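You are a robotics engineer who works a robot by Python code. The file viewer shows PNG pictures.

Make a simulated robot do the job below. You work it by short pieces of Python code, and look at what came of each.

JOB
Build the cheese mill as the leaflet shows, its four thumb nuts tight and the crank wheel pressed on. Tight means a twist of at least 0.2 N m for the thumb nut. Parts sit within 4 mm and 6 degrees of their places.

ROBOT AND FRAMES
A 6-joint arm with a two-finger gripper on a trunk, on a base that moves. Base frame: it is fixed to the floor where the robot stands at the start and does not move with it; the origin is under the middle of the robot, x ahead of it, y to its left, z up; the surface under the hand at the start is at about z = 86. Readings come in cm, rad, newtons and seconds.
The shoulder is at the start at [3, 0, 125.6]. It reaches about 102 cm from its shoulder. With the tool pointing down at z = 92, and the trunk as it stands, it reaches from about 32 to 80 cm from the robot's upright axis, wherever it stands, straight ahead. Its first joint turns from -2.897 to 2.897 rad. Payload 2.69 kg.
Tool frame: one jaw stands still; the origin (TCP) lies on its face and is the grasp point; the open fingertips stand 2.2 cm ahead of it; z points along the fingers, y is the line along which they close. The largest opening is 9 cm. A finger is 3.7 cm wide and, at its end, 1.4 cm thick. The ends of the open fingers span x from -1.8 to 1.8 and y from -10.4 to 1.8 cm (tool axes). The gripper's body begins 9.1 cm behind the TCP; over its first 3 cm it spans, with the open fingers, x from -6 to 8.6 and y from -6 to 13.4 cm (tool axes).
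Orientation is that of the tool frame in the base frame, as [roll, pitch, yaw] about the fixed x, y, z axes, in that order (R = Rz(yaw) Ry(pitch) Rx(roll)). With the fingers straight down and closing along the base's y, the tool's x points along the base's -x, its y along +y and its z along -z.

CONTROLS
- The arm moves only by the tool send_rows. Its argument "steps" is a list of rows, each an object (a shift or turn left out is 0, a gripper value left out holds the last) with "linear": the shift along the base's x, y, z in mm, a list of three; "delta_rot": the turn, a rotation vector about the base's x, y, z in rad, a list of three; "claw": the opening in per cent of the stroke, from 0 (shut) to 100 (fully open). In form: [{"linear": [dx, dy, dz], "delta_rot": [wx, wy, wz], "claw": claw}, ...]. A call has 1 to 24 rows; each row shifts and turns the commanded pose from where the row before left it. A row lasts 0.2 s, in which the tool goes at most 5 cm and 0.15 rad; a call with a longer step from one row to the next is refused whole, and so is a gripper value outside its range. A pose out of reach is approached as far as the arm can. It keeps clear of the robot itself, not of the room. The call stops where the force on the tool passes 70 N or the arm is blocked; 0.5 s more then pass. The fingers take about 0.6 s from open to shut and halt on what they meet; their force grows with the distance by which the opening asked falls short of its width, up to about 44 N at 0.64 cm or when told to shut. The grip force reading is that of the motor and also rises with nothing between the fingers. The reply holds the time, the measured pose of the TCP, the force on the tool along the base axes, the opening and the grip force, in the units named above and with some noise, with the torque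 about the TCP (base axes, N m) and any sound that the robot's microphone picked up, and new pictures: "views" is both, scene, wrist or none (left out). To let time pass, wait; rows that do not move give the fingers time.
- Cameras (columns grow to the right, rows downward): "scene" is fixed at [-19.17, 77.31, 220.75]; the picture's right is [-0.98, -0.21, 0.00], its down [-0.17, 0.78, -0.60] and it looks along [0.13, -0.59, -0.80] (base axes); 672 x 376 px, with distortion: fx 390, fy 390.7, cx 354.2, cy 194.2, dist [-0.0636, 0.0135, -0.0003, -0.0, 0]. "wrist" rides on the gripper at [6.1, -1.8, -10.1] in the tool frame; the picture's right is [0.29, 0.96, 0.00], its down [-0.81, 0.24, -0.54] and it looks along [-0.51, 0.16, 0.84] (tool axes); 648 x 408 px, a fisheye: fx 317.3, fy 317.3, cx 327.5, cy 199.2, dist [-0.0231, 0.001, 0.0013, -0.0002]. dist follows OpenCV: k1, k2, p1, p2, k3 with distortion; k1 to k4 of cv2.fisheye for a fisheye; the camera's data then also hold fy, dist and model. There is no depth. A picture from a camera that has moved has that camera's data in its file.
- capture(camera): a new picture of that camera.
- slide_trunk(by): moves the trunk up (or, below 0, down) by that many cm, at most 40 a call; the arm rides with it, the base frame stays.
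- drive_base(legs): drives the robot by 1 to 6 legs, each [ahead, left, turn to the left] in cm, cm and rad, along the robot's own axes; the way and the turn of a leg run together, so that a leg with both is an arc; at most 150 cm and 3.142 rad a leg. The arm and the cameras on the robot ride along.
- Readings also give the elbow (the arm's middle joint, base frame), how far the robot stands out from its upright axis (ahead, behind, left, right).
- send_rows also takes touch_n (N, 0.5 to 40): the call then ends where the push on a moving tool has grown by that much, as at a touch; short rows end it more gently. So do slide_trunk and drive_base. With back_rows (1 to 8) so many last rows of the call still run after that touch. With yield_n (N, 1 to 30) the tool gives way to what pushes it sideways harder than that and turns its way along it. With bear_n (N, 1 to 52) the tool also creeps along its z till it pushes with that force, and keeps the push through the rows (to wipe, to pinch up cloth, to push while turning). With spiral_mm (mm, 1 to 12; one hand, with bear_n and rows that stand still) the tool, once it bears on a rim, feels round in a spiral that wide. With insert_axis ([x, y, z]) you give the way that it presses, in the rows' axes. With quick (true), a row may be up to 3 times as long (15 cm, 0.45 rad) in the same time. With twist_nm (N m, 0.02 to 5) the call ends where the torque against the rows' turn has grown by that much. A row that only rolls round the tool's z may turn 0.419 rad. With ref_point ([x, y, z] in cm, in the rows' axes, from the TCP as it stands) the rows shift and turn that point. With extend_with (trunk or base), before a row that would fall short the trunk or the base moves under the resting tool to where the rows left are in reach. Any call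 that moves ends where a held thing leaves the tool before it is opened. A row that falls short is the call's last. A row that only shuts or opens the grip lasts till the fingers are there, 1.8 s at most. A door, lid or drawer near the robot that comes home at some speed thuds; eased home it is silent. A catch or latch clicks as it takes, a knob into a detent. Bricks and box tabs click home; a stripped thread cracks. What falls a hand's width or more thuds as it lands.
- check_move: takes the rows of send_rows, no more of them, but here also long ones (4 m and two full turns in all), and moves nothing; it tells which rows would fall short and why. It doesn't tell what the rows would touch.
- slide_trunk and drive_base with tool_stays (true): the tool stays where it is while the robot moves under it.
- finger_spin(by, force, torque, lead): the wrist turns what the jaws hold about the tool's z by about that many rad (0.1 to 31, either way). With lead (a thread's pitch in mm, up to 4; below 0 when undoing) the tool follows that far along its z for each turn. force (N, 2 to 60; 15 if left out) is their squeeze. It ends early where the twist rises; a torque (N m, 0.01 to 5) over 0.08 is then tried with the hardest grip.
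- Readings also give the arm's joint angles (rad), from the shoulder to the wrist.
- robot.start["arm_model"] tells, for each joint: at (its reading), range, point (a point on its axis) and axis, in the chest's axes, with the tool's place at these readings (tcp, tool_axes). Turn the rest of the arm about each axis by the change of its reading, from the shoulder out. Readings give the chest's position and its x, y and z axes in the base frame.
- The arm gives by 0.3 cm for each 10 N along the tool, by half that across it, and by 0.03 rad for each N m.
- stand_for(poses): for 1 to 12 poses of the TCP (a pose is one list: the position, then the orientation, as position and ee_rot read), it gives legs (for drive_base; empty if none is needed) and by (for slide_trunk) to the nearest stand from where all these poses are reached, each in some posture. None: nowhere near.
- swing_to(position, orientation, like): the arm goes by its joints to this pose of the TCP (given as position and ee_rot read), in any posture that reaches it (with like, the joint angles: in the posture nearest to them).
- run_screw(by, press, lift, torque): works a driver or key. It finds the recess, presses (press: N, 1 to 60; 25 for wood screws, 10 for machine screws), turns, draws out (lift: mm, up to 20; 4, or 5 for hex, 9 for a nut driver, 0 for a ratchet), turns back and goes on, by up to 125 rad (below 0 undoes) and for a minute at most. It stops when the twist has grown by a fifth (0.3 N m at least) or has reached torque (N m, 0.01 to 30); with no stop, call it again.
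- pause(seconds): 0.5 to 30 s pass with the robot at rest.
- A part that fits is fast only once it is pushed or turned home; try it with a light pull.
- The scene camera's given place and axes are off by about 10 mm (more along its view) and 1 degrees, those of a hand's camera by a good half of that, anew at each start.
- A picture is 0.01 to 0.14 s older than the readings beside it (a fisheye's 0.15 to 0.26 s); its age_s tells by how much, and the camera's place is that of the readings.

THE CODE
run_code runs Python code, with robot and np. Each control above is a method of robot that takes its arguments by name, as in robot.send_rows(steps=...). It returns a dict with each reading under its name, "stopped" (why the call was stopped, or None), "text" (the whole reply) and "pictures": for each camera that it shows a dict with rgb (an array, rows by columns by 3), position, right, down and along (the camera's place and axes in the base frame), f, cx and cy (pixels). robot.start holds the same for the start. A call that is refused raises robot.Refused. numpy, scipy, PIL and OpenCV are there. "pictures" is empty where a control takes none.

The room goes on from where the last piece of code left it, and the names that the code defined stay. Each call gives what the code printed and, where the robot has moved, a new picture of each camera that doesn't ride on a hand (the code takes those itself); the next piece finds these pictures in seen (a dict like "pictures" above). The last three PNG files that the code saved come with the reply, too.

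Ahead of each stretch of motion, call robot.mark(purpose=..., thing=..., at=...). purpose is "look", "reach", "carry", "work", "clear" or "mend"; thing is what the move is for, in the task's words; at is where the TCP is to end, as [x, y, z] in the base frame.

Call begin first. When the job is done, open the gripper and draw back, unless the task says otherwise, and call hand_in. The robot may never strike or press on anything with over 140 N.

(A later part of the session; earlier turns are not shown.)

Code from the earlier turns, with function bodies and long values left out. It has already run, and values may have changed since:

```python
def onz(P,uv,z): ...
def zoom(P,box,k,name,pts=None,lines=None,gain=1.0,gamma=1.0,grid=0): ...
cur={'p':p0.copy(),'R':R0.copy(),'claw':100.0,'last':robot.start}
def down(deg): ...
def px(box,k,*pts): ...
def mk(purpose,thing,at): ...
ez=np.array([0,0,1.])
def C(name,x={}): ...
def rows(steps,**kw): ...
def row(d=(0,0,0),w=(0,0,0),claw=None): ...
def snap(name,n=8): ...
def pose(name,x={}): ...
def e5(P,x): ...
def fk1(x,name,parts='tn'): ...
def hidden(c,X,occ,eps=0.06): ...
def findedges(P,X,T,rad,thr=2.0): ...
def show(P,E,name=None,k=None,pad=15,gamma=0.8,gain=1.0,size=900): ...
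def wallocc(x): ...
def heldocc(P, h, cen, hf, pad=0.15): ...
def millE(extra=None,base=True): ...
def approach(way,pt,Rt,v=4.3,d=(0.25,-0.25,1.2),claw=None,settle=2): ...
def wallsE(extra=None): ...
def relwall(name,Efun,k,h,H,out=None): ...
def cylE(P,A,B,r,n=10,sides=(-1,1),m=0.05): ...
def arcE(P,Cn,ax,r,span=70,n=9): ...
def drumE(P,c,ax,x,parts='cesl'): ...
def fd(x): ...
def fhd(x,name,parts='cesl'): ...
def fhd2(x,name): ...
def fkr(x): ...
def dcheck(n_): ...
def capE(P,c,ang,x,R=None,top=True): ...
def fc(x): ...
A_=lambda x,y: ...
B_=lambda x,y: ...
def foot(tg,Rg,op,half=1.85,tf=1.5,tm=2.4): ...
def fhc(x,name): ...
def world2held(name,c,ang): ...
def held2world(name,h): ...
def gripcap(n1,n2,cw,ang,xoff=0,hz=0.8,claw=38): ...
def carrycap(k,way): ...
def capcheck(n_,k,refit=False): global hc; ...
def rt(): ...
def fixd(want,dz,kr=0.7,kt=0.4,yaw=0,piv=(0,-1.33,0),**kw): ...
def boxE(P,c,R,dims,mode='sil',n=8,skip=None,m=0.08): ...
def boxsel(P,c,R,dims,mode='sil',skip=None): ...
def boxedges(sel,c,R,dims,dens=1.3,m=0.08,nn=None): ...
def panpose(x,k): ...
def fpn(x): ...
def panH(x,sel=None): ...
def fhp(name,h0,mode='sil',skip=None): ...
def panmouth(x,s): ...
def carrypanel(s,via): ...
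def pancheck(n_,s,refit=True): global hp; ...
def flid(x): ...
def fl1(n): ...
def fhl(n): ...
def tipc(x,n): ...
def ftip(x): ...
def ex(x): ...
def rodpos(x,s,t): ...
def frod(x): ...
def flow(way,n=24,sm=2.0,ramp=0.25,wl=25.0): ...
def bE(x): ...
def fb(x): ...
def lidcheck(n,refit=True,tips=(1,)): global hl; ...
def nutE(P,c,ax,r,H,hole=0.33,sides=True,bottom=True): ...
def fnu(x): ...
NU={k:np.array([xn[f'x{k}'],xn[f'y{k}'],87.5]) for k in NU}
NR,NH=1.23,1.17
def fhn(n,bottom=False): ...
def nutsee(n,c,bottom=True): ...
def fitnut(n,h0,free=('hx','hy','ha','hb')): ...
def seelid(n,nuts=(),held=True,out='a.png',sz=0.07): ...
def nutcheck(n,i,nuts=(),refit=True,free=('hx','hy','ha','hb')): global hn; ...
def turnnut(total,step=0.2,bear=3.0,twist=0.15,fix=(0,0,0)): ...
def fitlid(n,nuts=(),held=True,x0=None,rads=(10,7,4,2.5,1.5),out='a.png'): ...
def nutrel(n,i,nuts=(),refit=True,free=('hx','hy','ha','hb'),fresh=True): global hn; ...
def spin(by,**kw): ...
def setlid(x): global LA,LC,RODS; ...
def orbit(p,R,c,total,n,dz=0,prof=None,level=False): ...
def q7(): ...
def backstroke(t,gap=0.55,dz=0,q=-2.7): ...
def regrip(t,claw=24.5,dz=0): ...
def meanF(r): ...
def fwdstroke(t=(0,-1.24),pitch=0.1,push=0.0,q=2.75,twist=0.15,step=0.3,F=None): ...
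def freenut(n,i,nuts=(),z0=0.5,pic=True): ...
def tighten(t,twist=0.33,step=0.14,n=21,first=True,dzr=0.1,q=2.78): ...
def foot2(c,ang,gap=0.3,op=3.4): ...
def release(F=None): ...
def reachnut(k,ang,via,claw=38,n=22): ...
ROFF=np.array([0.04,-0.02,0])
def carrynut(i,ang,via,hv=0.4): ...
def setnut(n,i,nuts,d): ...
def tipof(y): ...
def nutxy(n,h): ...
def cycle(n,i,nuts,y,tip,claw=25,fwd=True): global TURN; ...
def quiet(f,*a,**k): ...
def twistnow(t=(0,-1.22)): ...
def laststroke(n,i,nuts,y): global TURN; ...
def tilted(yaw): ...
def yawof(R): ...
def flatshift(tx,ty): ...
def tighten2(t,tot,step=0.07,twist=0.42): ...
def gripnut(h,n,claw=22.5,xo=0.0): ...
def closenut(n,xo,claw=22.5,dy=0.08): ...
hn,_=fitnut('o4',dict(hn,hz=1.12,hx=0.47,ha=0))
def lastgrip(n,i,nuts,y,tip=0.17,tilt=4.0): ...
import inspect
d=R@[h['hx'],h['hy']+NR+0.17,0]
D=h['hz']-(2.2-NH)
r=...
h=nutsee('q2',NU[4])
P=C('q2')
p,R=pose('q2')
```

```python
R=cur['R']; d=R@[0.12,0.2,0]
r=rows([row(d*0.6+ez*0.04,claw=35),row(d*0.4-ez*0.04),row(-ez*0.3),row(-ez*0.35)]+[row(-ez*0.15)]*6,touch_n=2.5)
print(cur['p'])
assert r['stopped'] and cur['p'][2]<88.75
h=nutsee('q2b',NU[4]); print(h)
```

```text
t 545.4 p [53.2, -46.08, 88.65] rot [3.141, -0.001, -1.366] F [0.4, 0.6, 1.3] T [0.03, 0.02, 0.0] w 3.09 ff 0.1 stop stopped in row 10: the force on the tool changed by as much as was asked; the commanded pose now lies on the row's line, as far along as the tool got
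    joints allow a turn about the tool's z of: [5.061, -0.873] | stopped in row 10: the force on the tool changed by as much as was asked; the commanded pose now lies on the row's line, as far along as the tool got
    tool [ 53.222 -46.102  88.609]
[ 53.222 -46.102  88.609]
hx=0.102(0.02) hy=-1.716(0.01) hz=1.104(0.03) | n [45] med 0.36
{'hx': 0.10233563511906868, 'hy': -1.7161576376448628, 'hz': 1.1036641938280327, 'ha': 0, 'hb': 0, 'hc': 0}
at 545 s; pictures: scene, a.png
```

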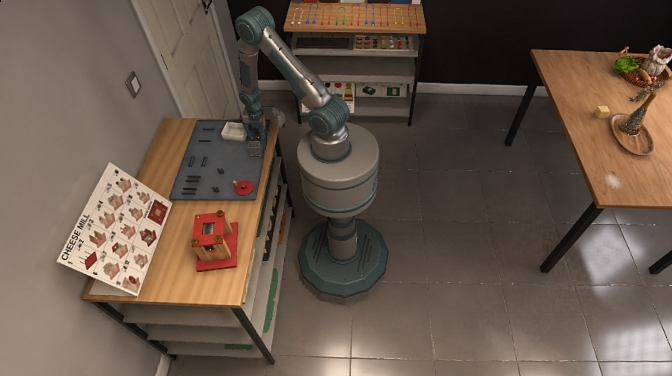

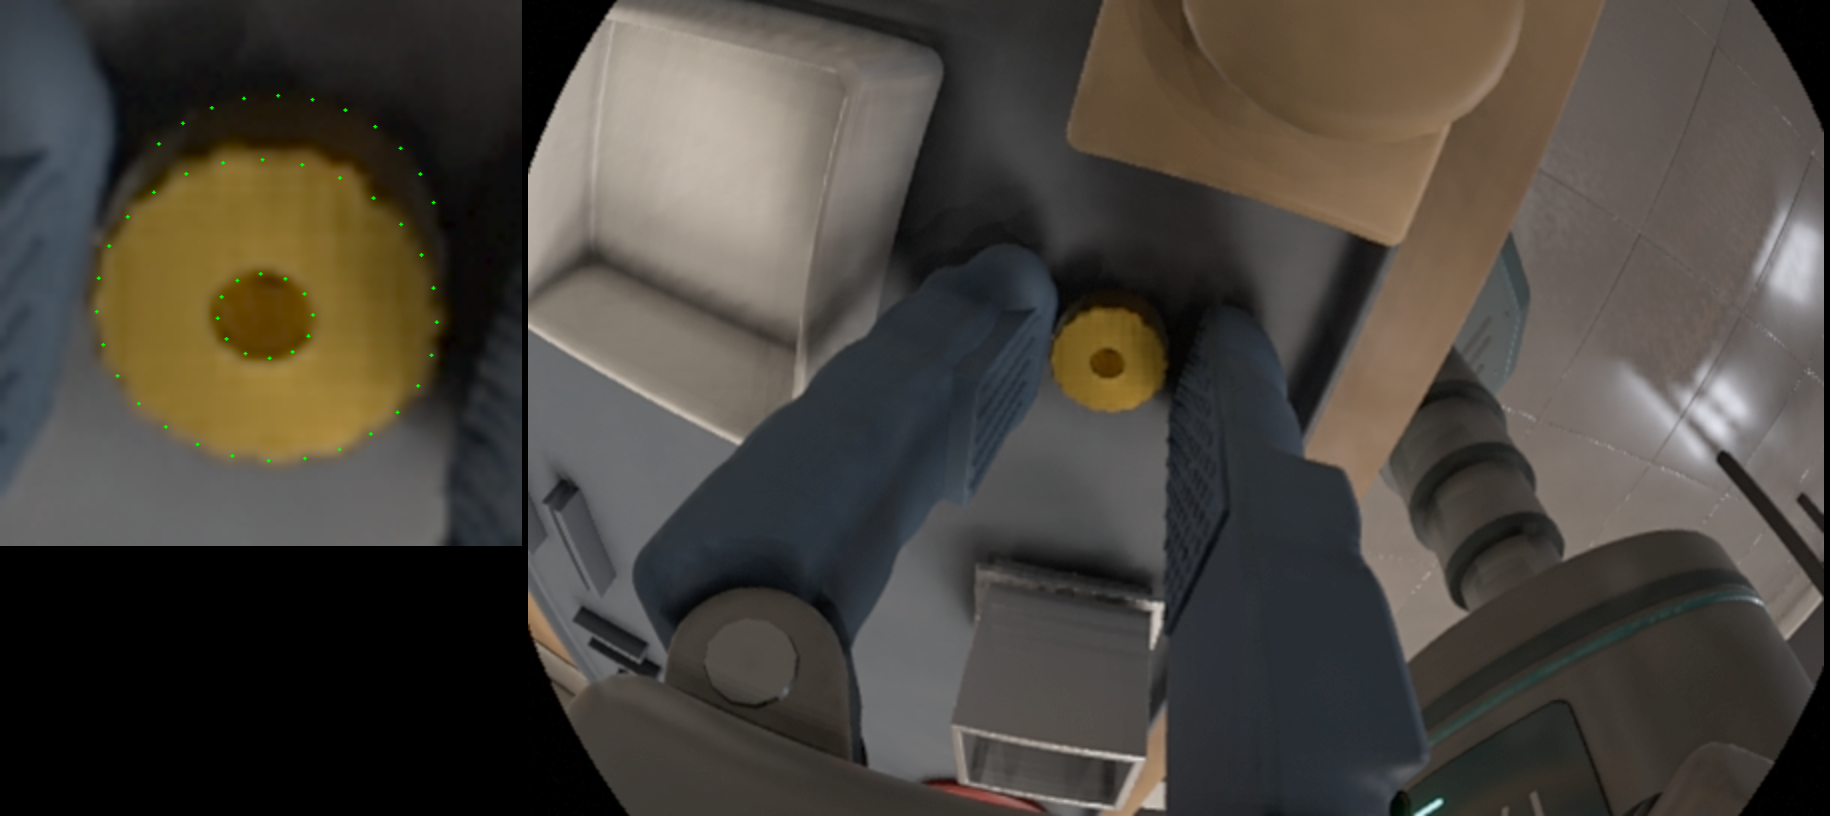

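```python
hn=closenut('q2',0.1,dy=0.3); print(hn)
hn,f=fitnut('q2',dict(hn,hz=1.11,hx=hn['hx']-0.12,ha=0)); show(*f(hn)[0],name='b.png',size=600,gamma=0.6); print(hn)
```

```text
t 547.0 p [53.51, -46.03, 89.36] rot [3.14, 0.001, -1.365] F [0.1, -0.1, -0.8] T [-0.01, 0.0, 0.01] w 2.41 ff 26.4 stop None
    mean force: [-0.27, -0.26, -0.25] | joints allow a turn about the tool's z of: [5.061, -0.873]
    tool [ 53.54  -46.049  89.325]
hx=0.053(0.02) hy=-1.197(0.01) hz=0.968(0.04) ha=0.817(0.67) hb=-0.027(0.53) | n [44] med 0.29
{'hx': 0.05267625042794882, 'hy': -1.1967150564025677, 'hz': 0.9675928638185182, 'ha': 0.8174210965764066, 'hb': -0.026745678075659782, 'hc': 0}
hx=-0.024(0.01) hy=-1.192(0.01) ha=0.422(0.57) hb=-0.058(0.48) r=1.245(0.00) | n [44] med 0.24
{'hx': -0.023854029155777265, 'hy': -1.192496519347394, 'hz': 1.11, 'ha': 0.42215423990923634, 'hb': -0.05808611018512987, 'hc': 0, 'r': 1.2450495842539908}
at 547 s; pictures: scene, a.png, b.png
```

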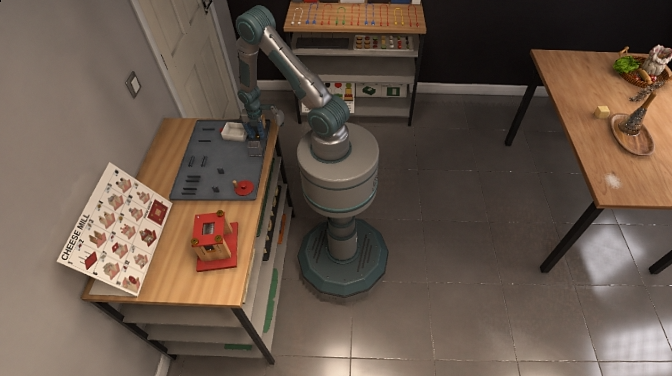

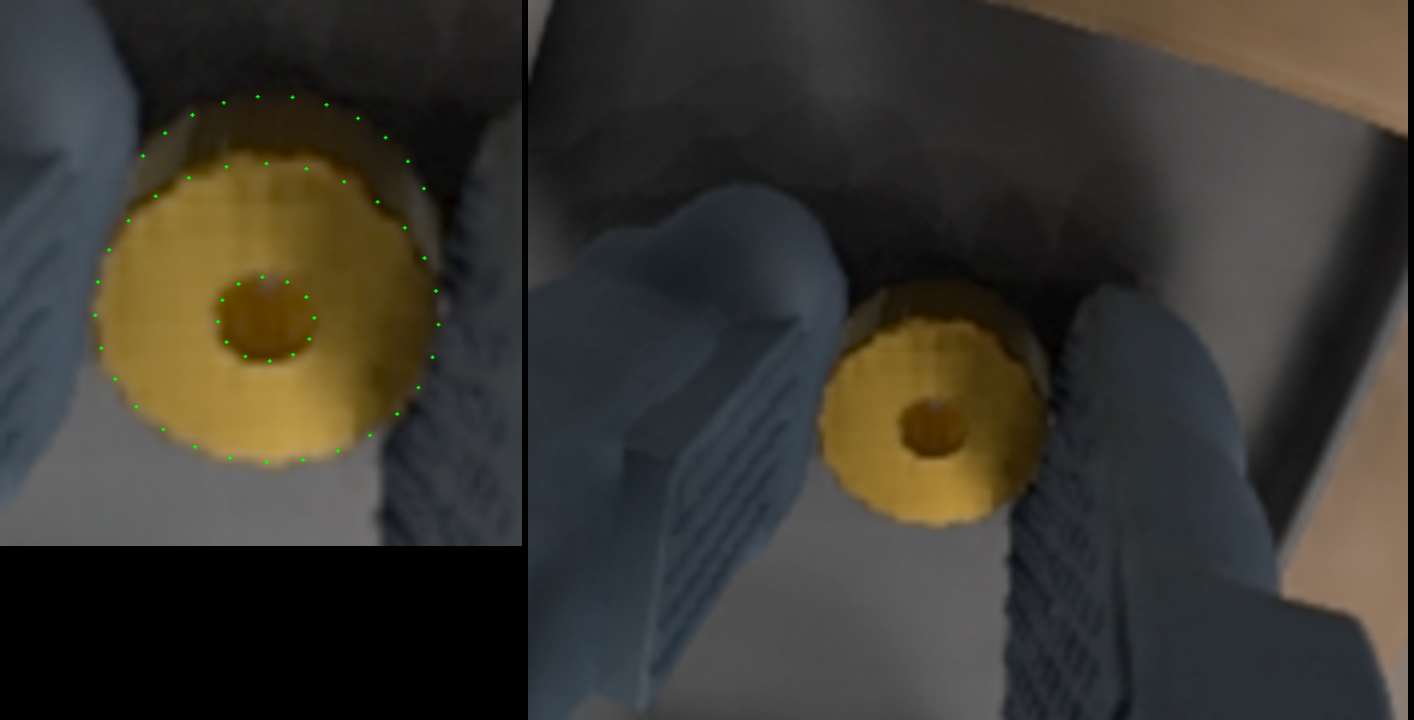

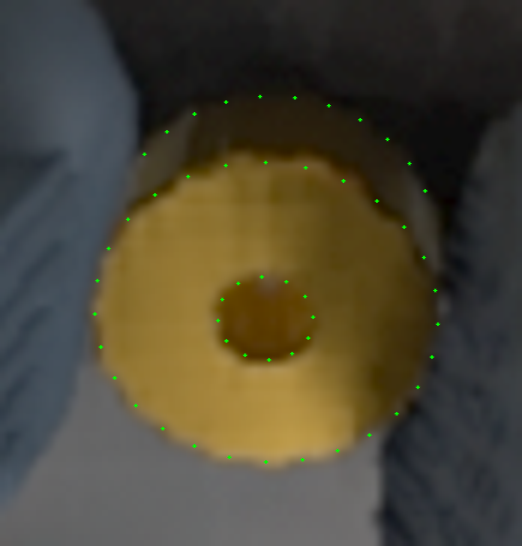

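```python
p=cur['p'].copy()
r=carrynut(1,199,[(p+[0,0.3,6.5],down(103)),(p+[0.3,9,12],down(118))])
d=nutrel('q3',1,(0,2,3))
```

```text
flow max step 3.16 max turn 0.09
every row is in reach False
t 552.8 p [54.91, 9.81, 104.17] rot [-3.136, -0.002, 0.327] F [0.4, 0.4, -0.7] T [0.02, -0.03, 0.03] w 2.41 ff 25.5 stop None
    joints allow a turn about the tool's z of: [5.585, -0.175]
    tool [ 54.912   9.787 104.172]
t 553.8 p [54.83, 9.89, 103.46] rot [-3.138, -0.002, 0.327] F [-0.4, 0.1, -0.6] T [-0.03, -0.01, -0.03] w 2.41 ff 25.4 stop None
    mean force: [-0.4, 0.42, -0.27] | joints allow a turn about the tool's z of: [5.585, -0.175]
    tool [ 54.843   9.852 103.351]
[-0.032  0.017  0.041] [-0.775, 0.653, 0.0, 1.679, 0.003, 0.805, -2.695]
hx=-0.037(0.01) hy=-1.207(0.01) ha=0.536(0.52) hb=0.842(0.45) r=1.239(0.00) | n [51] med 0.26
x=48.503(0.01) y=14.644(0.01) z=99.985(0.02) a=20.327(0.09) | n [55] med 0.13
nut bottom - lid hole [0.094 0.057 1.091] axis lean [-0.66  -1.012] tool lean [-0.036 -0.233]
at 554 s; pictures: scene, a.png
```

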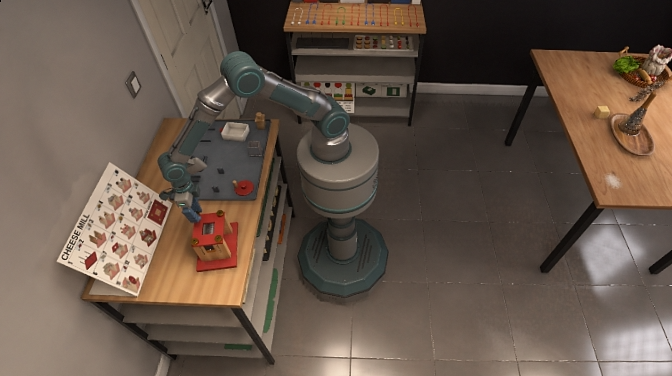

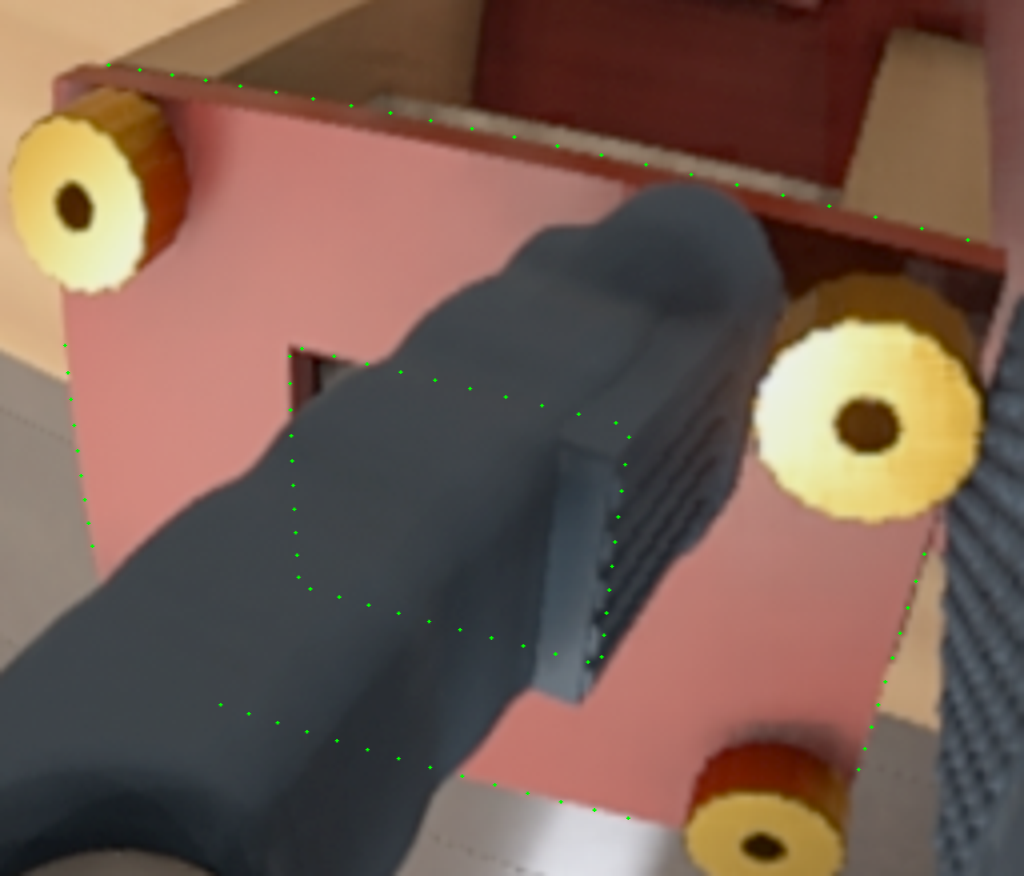

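```python
print(ROFF); d=setnut('q4',1,(0,2,3),d)
```

```text
[ 0.04 -0.02  0.  ]
t 555.9 p [54.79, 9.67, 102.72] rot [-3.138, -0.002, 0.329] F [0.3, -2.7, -1.2] T [-0.03, -0.05, -0.04] w 2.41 ff 25.5 stop stopped in row 8: the force on the tool changed by as much as was asked; the commanded pose now lies on the row's line, as far along as the tool got
    joints allow a turn about the tool's z of: [5.585, -0.175] | stopped in row 8: the force on the tool changed by as much as was asked; the commanded pose now lies on the row's line, as far along as the tool got
    tool [ 54.787   9.752 102.708]
went [-0.056 -0.101 -0.643]
hx=-0.014(0.01) hy=-1.209(0.01) ha=0.057(0.51) hb=0.570(0.42) r=1.239(0.00) | n [51] med 0.24
x=48.454(0.01) y=14.630(0.01) z=100.055(0.01) a=20.364(0.10) | n [58] med 0.21
nut bottom - lid hole [ 0.102 -0.039  0.376] axis lean [-0.535 -0.392] tool lean [-0.014 -0.155]
at 556 s; pictures: scene, a.png
```

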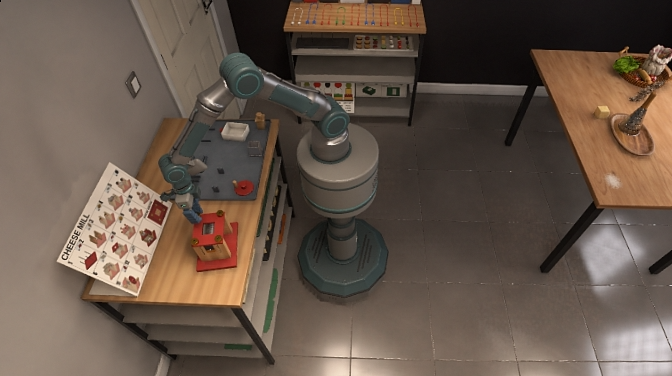

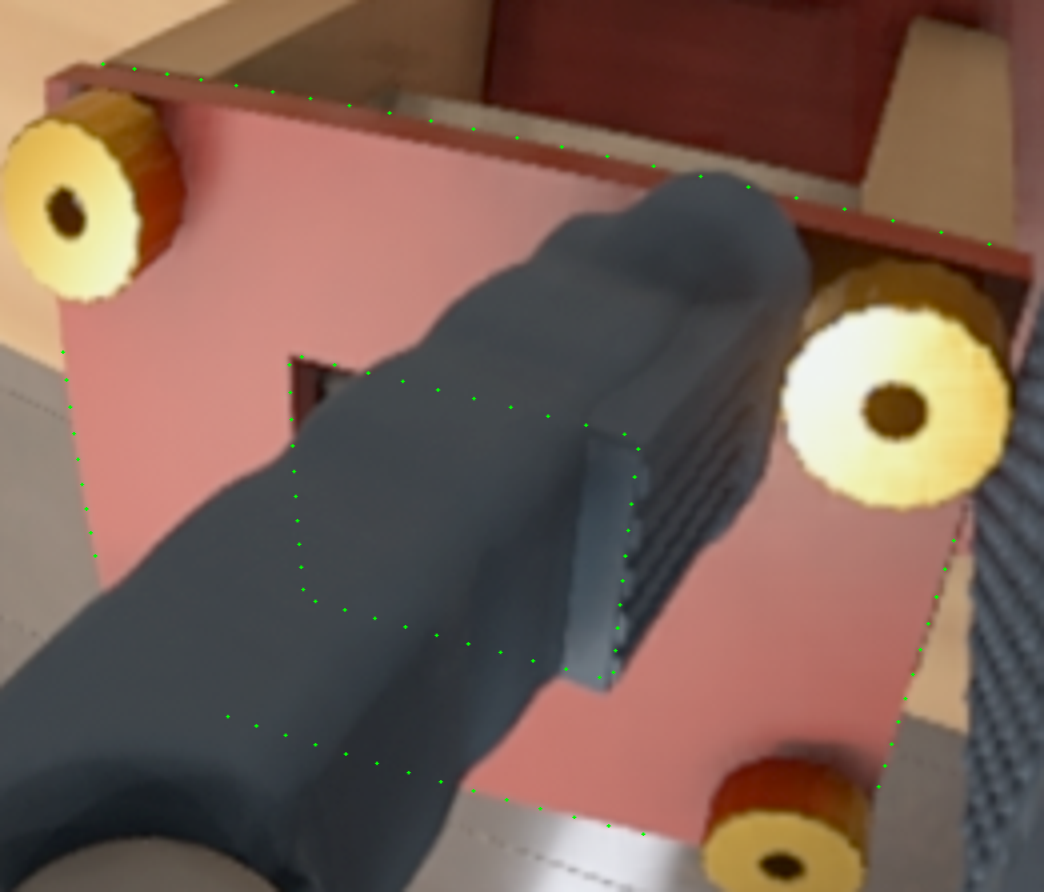

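```python
nuts=(0,2,3)
mk('work','thumb nut',cur['p']-ez*0.4); q0=q7(); r=quiet(fwdstroke,t=(hn['hx'],-1.24),push=0.08,q=2.8,twist=0.2,F=np.zeros(3)); TURN=q7()-q0
print(TURN,r['stopped'],meanF(r),cur['p']); y=freenut('q5',1,nuts,0.36)
```

```text
t 561.2 p [55.59, 10.51, 103.04] rot [-3.136, -0.002, 1.121] F [2.6, -3.8, 4.9] T [0.0, 0.06, 0.05] w 2.18 ff 13.0 stop None
    mean force: [3.69, -5.17, 5.25] 
    twist about nut 0.011
5.484 None [ 3.69 -5.17  5.25] [ 55.632  10.445 102.994]
x=48.582(0.01) y=14.604(0.01) z=100.041(0.01) a=20.274(0.09) | n [71] med 0.15
dx=0.064(0.01) dy=-0.007(0.02) h=0.309(0.03) | n [44] med 0.29
  nut top in tool [-0.096 -1.228  1.481] fixed tip over lid 0.75 nut gap 0.31
at 561 s; pictures: scene, a.png
```

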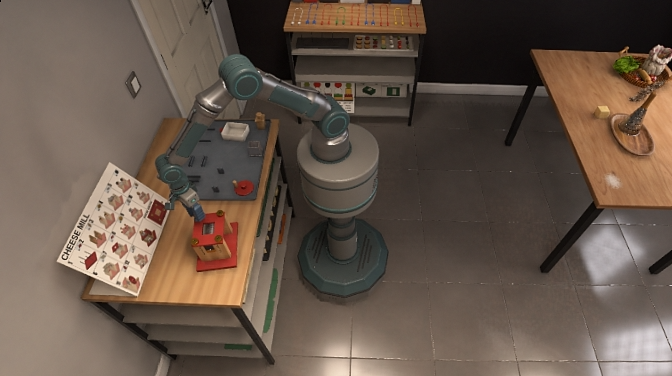

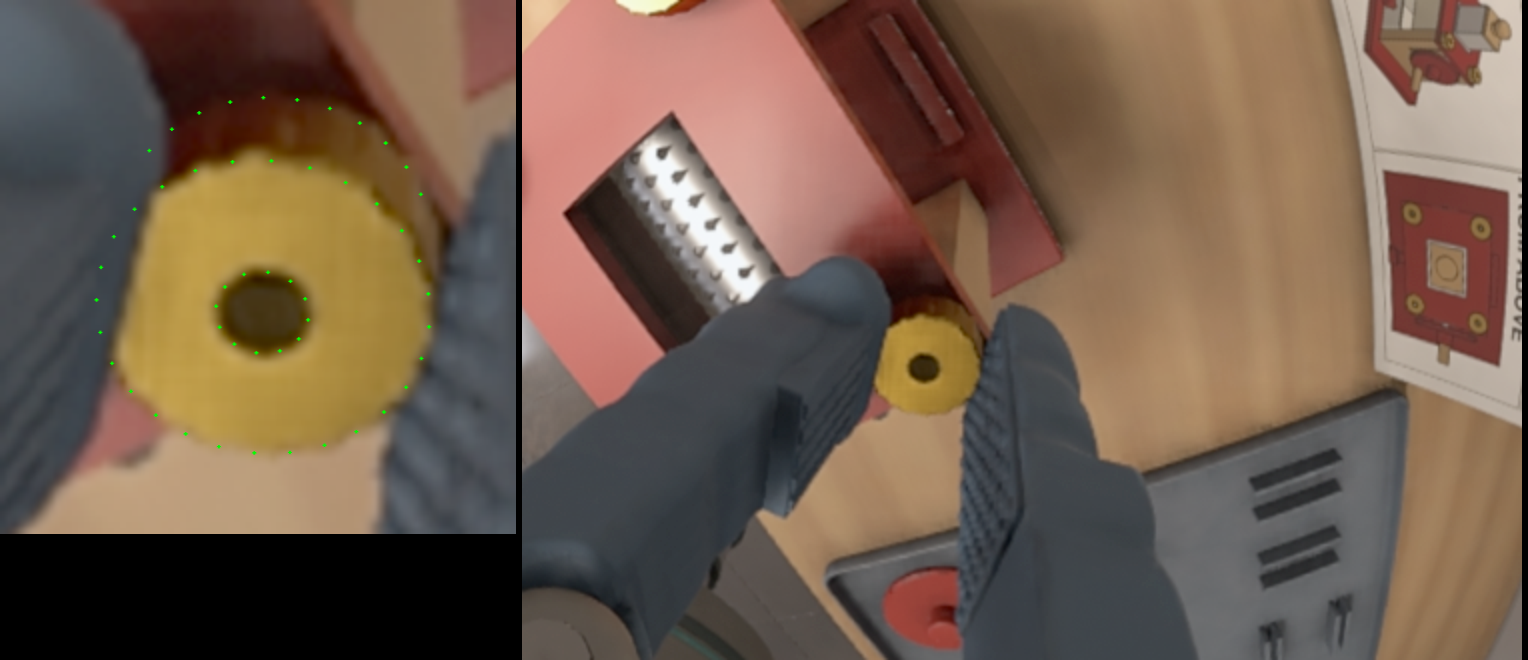

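```python
r,y=quiet(cycle,'q6',1,nuts,y,0.27); print(TURN,r['stopped'],meanF(r),y['h'],y['t'],y['tip'],y['lid'])
```

```text
t 565.3 p [55.24, 9.06, 102.67] rot [-3.14, 0.003, 0.416] F [-1.8, 0.5, -0.1] T [0.0, 0.0, -0.01] w 3.61 ff 0.1 stop None
    mean force: [0.43, -0.4, 0.33] 
  nut top in tool [-0.081 -1.914  1.384] fixed tip over lid 0.59 nut gap 0.24
t 567.0 p [54.88, 9.69, 102.56] rot [3.137, 0.005, 0.414] F [-1.1, 0.0, 1.5] T [-0.01, -0.06, -0.02] w 2.47 ff 17.2 stop None
    mean force: [-1.07, -1.65, 1.25] 
  nut top in tool [ 0.077 -1.231  1.089] fixed tip over lid 0.29 nut gap 0.23
t 573.5 p [55.6, 10.28, 102.33] rot [3.134, -0.008, 1.119] F [5.5, 3.5, 0.1] T [0.05, -0.2, -0.06] w 2.47 ff 16.7 stop None
    mean force: [6.09, 4.0, -0.05] 
    twist about nut 0.02
  nut top in tool [ 0.047 -1.241  1.013] fixed tip over lid 0.2 nut gap 0.21
11.062000000000001 None [ 6.09  4.   -0.05] 0.2113330268071426 [ 0.047 -1.241  1.013] 0.20227617787938357 {'x': 48.59604969461051, 'y': 14.58736971518256, 'z': 99.93935711313702, 'a': 20.44776758577462}
at 574 s; pictures: scene, a.png
```

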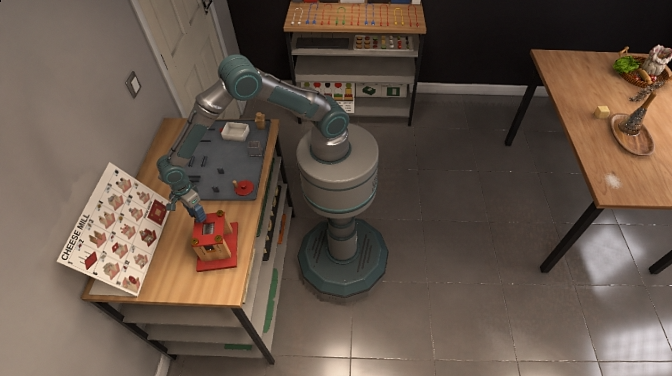

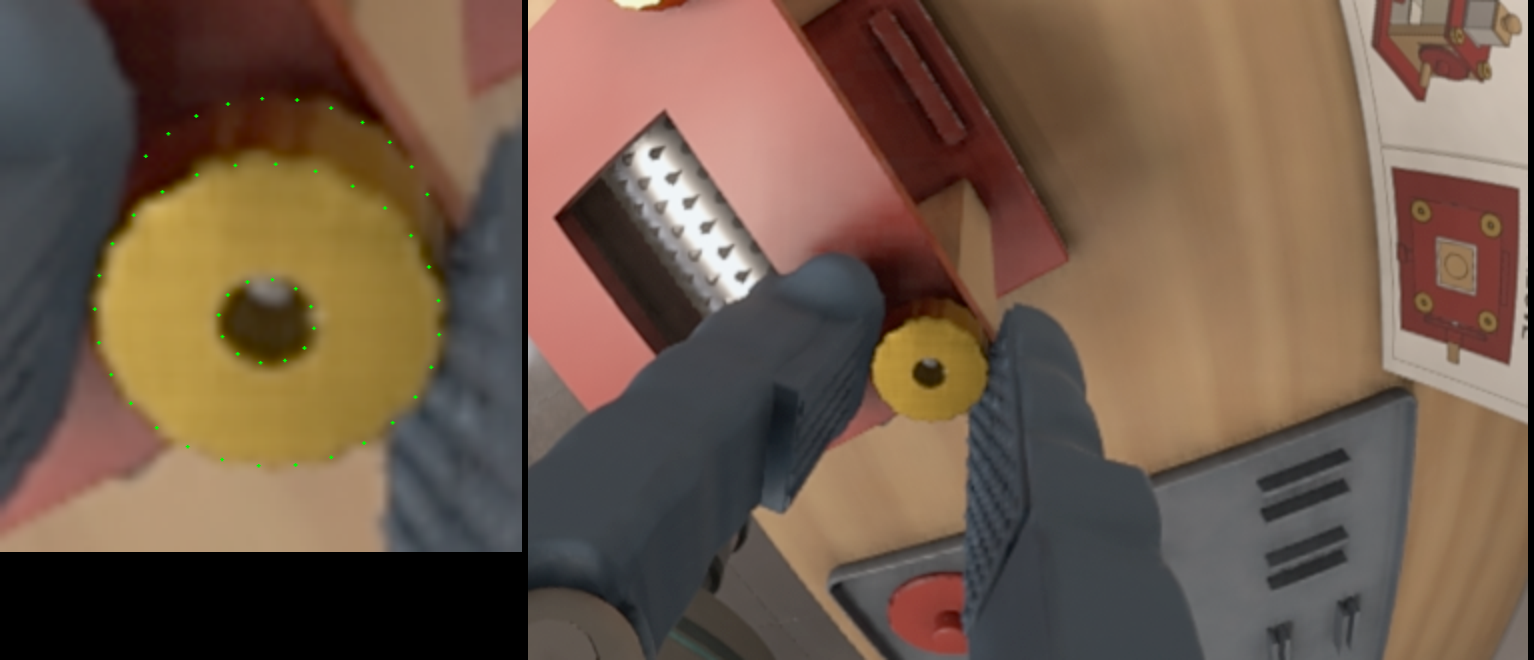

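```python
r,y=quiet(cycle,'q7',1,nuts,y,0.21); print(TURN,r['stopped'],meanF(r),y['h'],y['t'],y['tip'],y['lid'])
assert not r['stopped'] and np.linalg.norm(meanF(r))<10 and y['tip']<0.5
r,y=quiet(cycle,'q8',1,nuts,y,0.2); print(TURN,r['stopped'],meanF(r),y['h'],y['t'],y['tip'],y['lid'])
```

```text
t 577.6 p [55.29, 9.3, 102.5] rot [-3.134, 0.01, 0.43] F [0.6, -1.0, 0.0] T [0.01, 0.04, -0.02] w 3.56 ff 0.0 stop None
    mean force: [-0.09, 0.17, 0.09] 
  nut top in tool [-0.156 -1.79   1.05 ] fixed tip over lid 0.15 nut gap 0.14
t 579.2 p [54.83, 9.61, 102.49] rot [3.142, 0.011, 0.423] F [-0.6, -3.1, 2.0] T [-0.08, -0.1, 0.01] w 2.48 ff 15.9 stop None
    mean force: [-0.23, -2.06, 1.6] 
  nut top in tool [ 0.063 -1.238  1.114] fixed tip over lid 0.24 nut gap 0.15
t 584.1 p [55.58, 10.49, 102.33] rot [-3.135, 0.002, 1.106] F [3.9, 7.1, 1.1] T [0.02, -0.16, -0.09] w 2.46 ff 14.8 stop None
    mean force: [3.49, 7.01, -0.56] 
    twist about nut 0.008
  nut top in tool [-0.066 -1.231  1.   ] fixed tip over lid 0.1 nut gap 0.14
16.663 None [ 3.49  7.01 -0.56] 0.13683846665198882 [-0.066 -1.231  1.   ] 0.09885349941535537 {'x': 48.49739431929017, 'y': 14.692820751286717, 'z': 99.96151587947641, 'a': 20.509107486709457}
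t 588.2 p [55.08, 9.26, 102.38] rot [3.139, 0.008, 0.422] F [0.5, 0.0, 0.1] T [0.01, -0.03, 0.0] w 3.56 ff 0.0 stop None
    mean force: [0.25, 0.2, -0.22] 
  nut top in tool [-0.023 -1.793  1.254] fixed tip over lid 0.27 nut gap 0.04
t 589.7 p [54.89, 9.83, 102.42] rot [3.139, 0.01, 0.422] F [-1.5, 1.8, -0.2] T [-0.14, -0.06, 0.06] w 2.49 ff 16.0 stop None
    mean force: [0.11, 2.02, -0.04] 
  nut top in tool [-0.044 -1.241  1.194] fixed tip over lid 0.23 nut gap 0.06
t 595.4 p [55.54, 10.33, 102.49] rot [3.138, 0.002, 1.11] F [6.0, -1.1, 0.6] T [-0.01, -0.14, -0.03] w 2.44 ff 15.4 stop None
    mean force: [5.98, -0.89, -0.04] 
    twist about nut -0.01
  nut top in tool [-0.077 -1.231  1.153] fixed tip over lid 0.17 nut gap 0.05
22.267 None [ 5.98 -0.89 -0.04] 0.04701731239192487 [-0.077 -1.231  1.153] 0.17415723847047104 {'x': 48.5296321356906, 'y': 14.524479657014373, 'z': 99.97501111435608, 'a': 20.483081475897972}
at 595 s; pictures: scene, a.png
```

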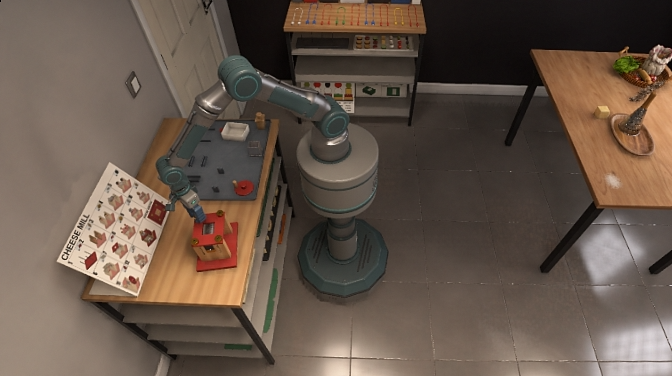

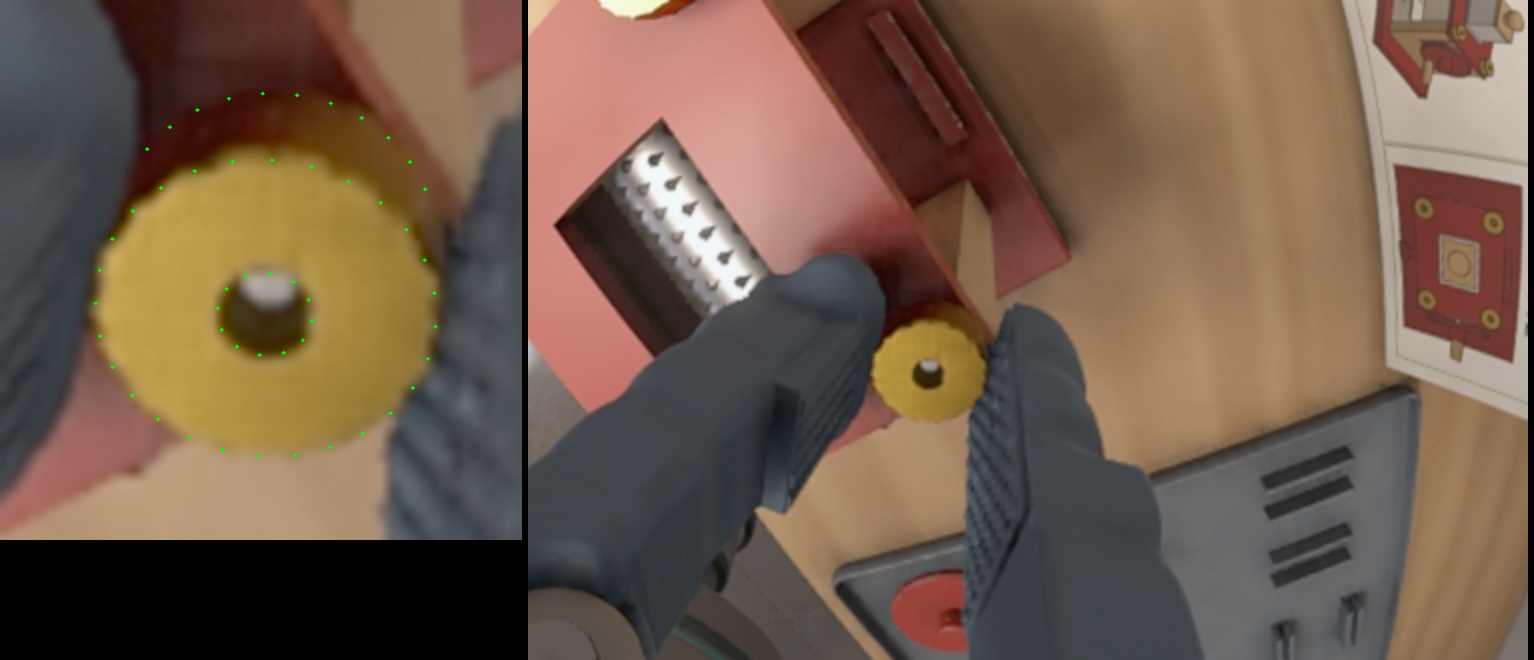

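```python
y,tn=quiet(lastgrip,'q9',1,nuts,y); print(tn,y['t'],y['tip'],meanF(cur['last']))
assert -1.4<y['t'][1]<-1.0 and y['tip']<0.45
q0=q7(); r,T=tighten2(tn,3.0,0.14,twist=0.33); TURN+=q7()-q0; print(TURN)
```

```text
t 599.9 p [55.35, 9.18, 102.42] rot [3.14, 0.008, 0.429] F [-0.5, 0.3, 0.1] T [0.02, 0.03, 0.0] w 3.55 ff 0.1 stop None
    mean force: [0.37, -0.38, 0.16] 
  nut top in tool [-0.06  -1.807  1.201] fixed tip over lid 0.14 nut gap -0.04
t 601.8 p [54.96, 9.88, 102.33] rot [3.07, -0.004, 0.428] F [1.9, -0.9, 0.8] T [-0.11, -0.07, 0.0] w 2.45 ff 43.7 stop None
    mean force: [1.56, -0.23, 0.91] 
  nut top in tool [-0.053 -1.207  1.113] fixed tip over lid 0.14 nut gap -0.03
[-0.053 -1.21   1.   ] [-0.053 -1.207  1.113] 0.14181877332158876 [ 1.56 -0.23  0.91]
t 606.7 p [53.91, 11.95, 102.3] rot [3.073, -0.001, -2.569] F [1.3, 4.5, -0.3] T [0.26, 0.06, 0.07] w 2.45 ff 43.6 stop None
    mean force: [1.52, 4.46, 0.67] | joints allow a turn about the tool's z of: [2.793, -3.142]
    tool [ 53.965  11.97  102.256]
    turned 2.847 q7 0.15 twist about nut 0.027
25.114
at 607 s; pictures: scene, a.png
```

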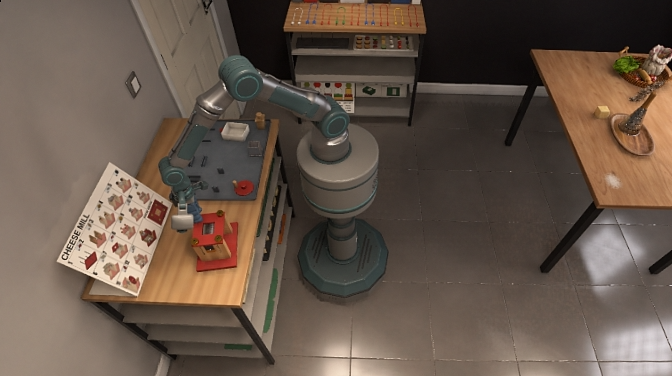

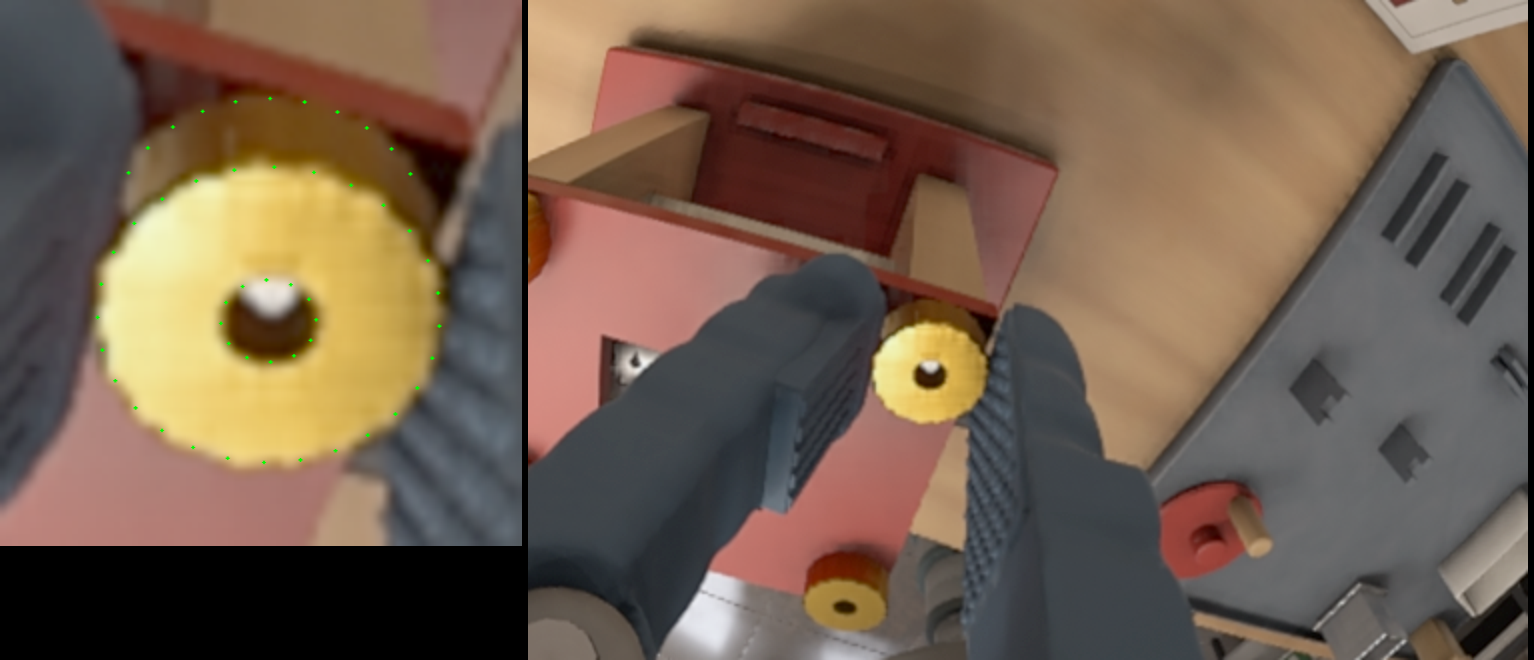

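```python
q0=q7(); r,T=tighten2(tn,2.0,0.11,twist=0.33); TURN+=q7()-q0; print(TURN)
```

```text
t 611.4 p [55.62, 11.12, 102.32] rot [3.077, -0.002, 1.712] F [-1.6, -3.0, 0.0] T [-0.02, -0.2, 0.15] w 2.45 ff 43.5 stop None
    mean force: [-0.55, -3.0, 0.04] | joints allow a turn about the tool's z of: [0.698, -5.236]
    tool [ 55.609  11.113 102.242]
    turned 2.121 q7 2.271 twist about nut 0.117
27.235
at 611 s; pictures: scene
```

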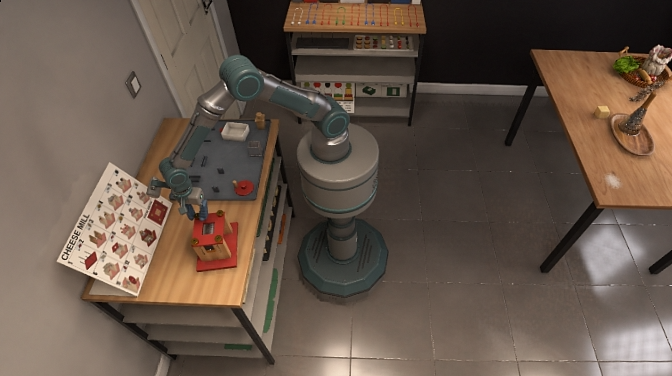

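```python
q0=q7(); r,T=tighten2(tn,0.55,0.06,twist=0.26); TURN+=q7()-q0; print(TURN)
```

```text
t 614.7 p [55.62, 10.5, 102.3] rot [3.077, -0.001, 1.164] F [-3.4, 1.3, -0.1] T [-0.01, -0.05, 0.13] w 2.39 ff 43.7 stop None
    mean force: [-3.78, 1.47, -0.13] | joints allow a turn about the tool's z of: [0.175, -5.76]
    tool [ 55.575  10.498 102.292]
    turned 0.567 q7 2.838 twist about nut 0.13
27.802
at 615 s; pictures: scene
```

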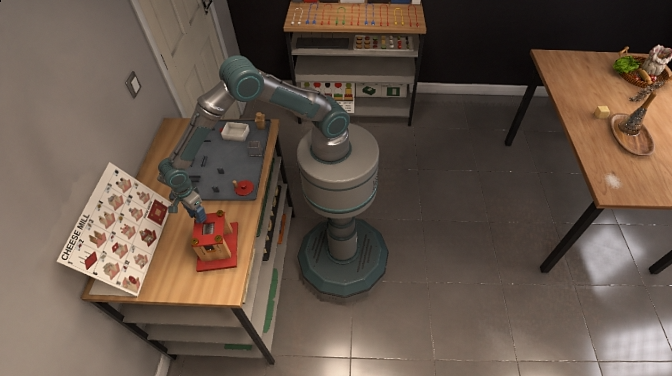

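```python
y=freenut('q10',1,nuts,0.0); print(y)
```

```text
x=48.622(0.01) y=14.610(0.01) z=99.959(0.01) a=20.410(0.10) | n [67] med 0.17
dx=0.054(0.01) dy=-0.013(0.02) h=0.011(0.03) | n [45] med 0.36
  nut top in tool [-0.036 -1.207  1.076] fixed tip over lid 0.13 nut gap 0.01
{'dx': 0.053631992152815874, 'dy': -0.012881747523810376, 'h': 0.011123912424700708, 't': array([-0.036, -1.207,  1.076]), 'tip': np.float64(0.13230467056216355), 'lid': {'x': 48.62220695574947, 'y': 14.610493205562952, 'z': 99.95940220299386, 'a': 20.410106410486943}}
at 615 s; pictures: a.png
```

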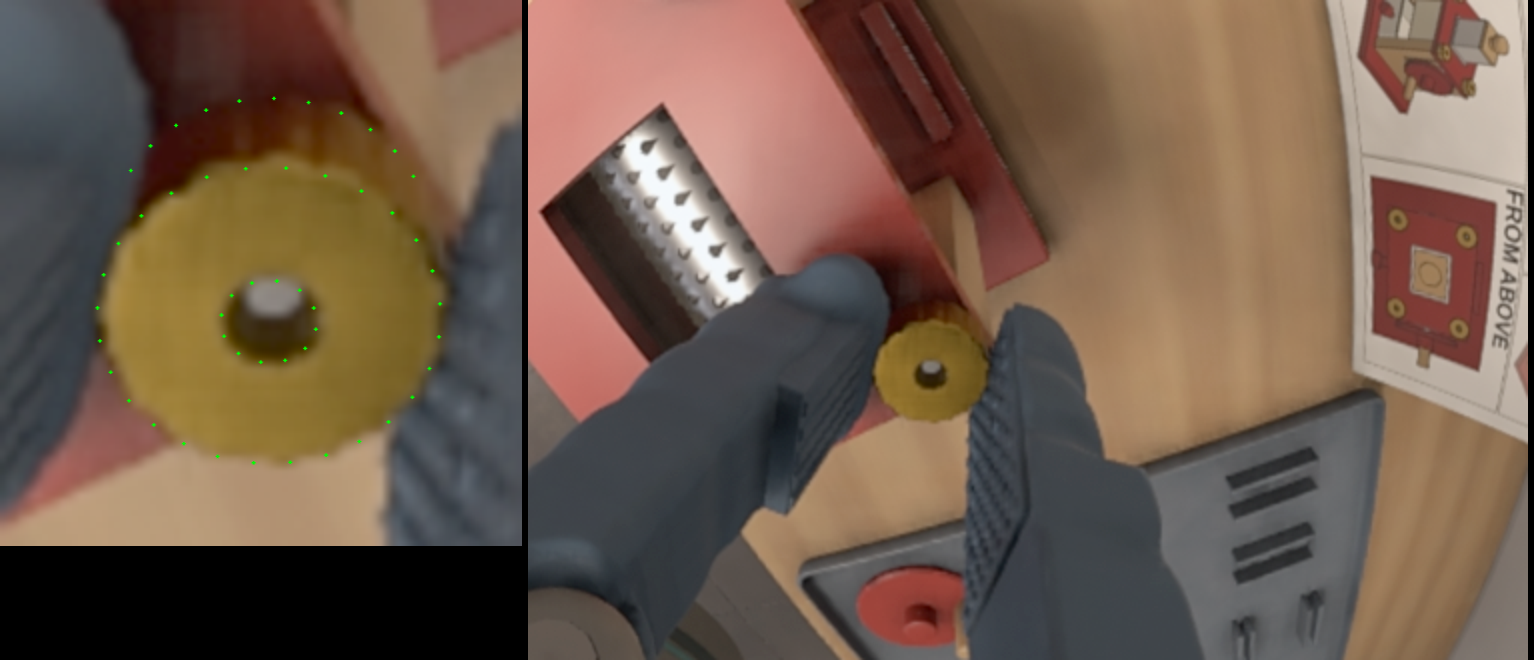

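```python
src=inspect.getsource(lastgrip).replace("tilt=4.0):","tilt=4.0,q=-2.78):").replace("q=-2.78); y1","q=q); y1").replace("def lastgrip","def lastgrip2")
exec(src)
y,tn=quiet(lastgrip2,'q11',1,nuts,y,tip=0.15,q=0.6); print(tn,y['t'],y['tip'],meanF(cur['last']),q7())
```

```text
t 617.4 p [54.05, 12.51, 102.57] rot [-3.139, -0.004, -2.882] F [-0.3, 0.5, -1.1] T [0.04, 0.03, 0.0] w 3.55 ff 0.1 stop None
    mean force: [-0.73, 0.3, 0.04] 
  nut top in tool [-0.044 -1.689  1.251] fixed tip over lid 0.4 nut gap 0.18
t 619.3 p [54.21, 11.96, 102.27] rot [3.065, 0.0, -2.883] F [-1.4, -1.6, 3.7] T [0.18, 0.01, -0.05] w 2.41 ff 43.9 stop None
    mean force: [-2.1, -1.97, 3.77] 
  nut top in tool [-0.018 -1.199  0.96 ] fixed tip over lid 0.14 nut gap 0.12
[-0.018 -1.21   1.   ] [-0.018 -1.199  0.96 ] 0.13855382306802255 [-2.1  -1.97  3.77] 0.461
at 619 s; pictures: scene, a.png
```

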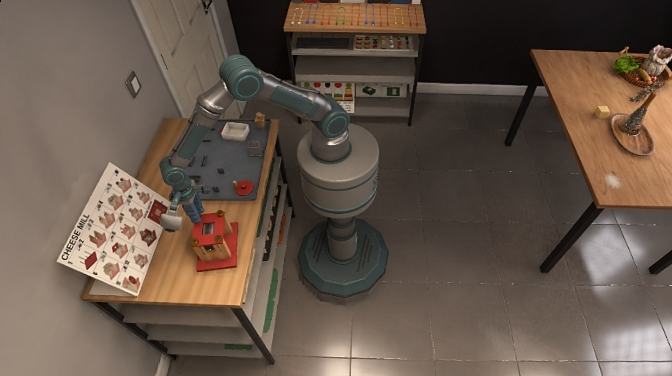

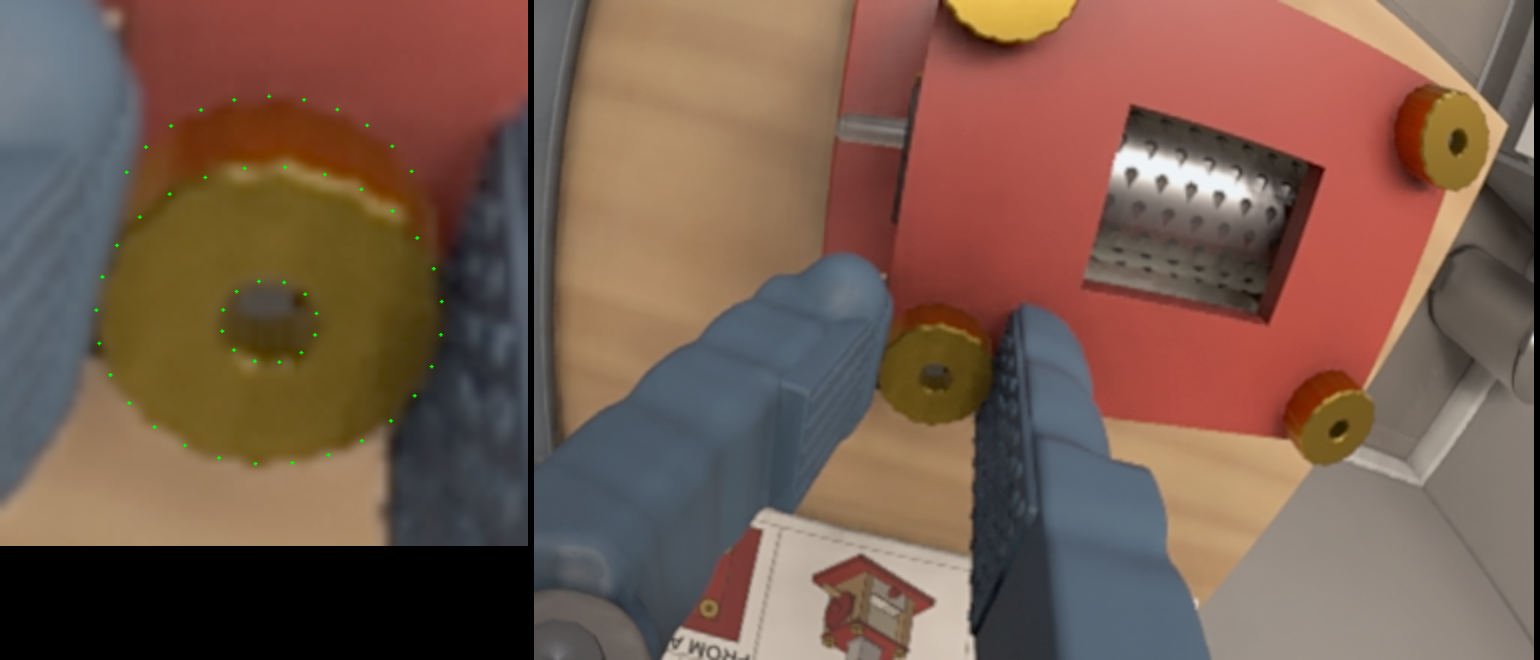

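```python
def tighten3(t,tot,step=0.07,twist=0.42,up=0.0):
    p,R=cur['p'],cur['R']; c=p+R@t; q0=q7(); F=meanF(cur['last']); n=int(np.ceil(tot/step))
    st,_,_=orbit(p,R,c,tot,n,dz=0); d=np.array([F[0]/45,F[1]/45,up]); st[0]=dict(st[0],linear=[float(a+b*10) for a,b in zip(st[0]['linear'],d)])
    r=rows(st+[row(),row()],twist_nm=twist); F=meanF(r); T=(np.array(r['ft_torque'])-np.cross(cur['R']@t/100,F))[2]
    print('    turned',round(q7()-q0,3),'q7',q7(),'twist about nut',round(T,3)); return r,T
r,T=tighten3(tn,0.3,0.06,twist=0.42,up=0.06); snap('q12'); zoom(C('q12'),(250,120,380,250),6,'a.png',gamma=0.6);
```

```text
t 621.2 p [54.46, 12.14, 102.24] rot [3.069, -0.004, 3.106] F [-4.9, -1.6, 2.6] T [0.01, -0.01, 0.15] w 2.37 ff 44.3 stop None
    mean force: [-3.79, -0.79, 2.1] | joints allow a turn about the tool's z of: [2.094, -3.665]
    tool [ 54.467  12.087 102.276]
    turned 0.307 q7 0.768 twist about nut 0.193
at 621 s; pictures: scene, a.png
```

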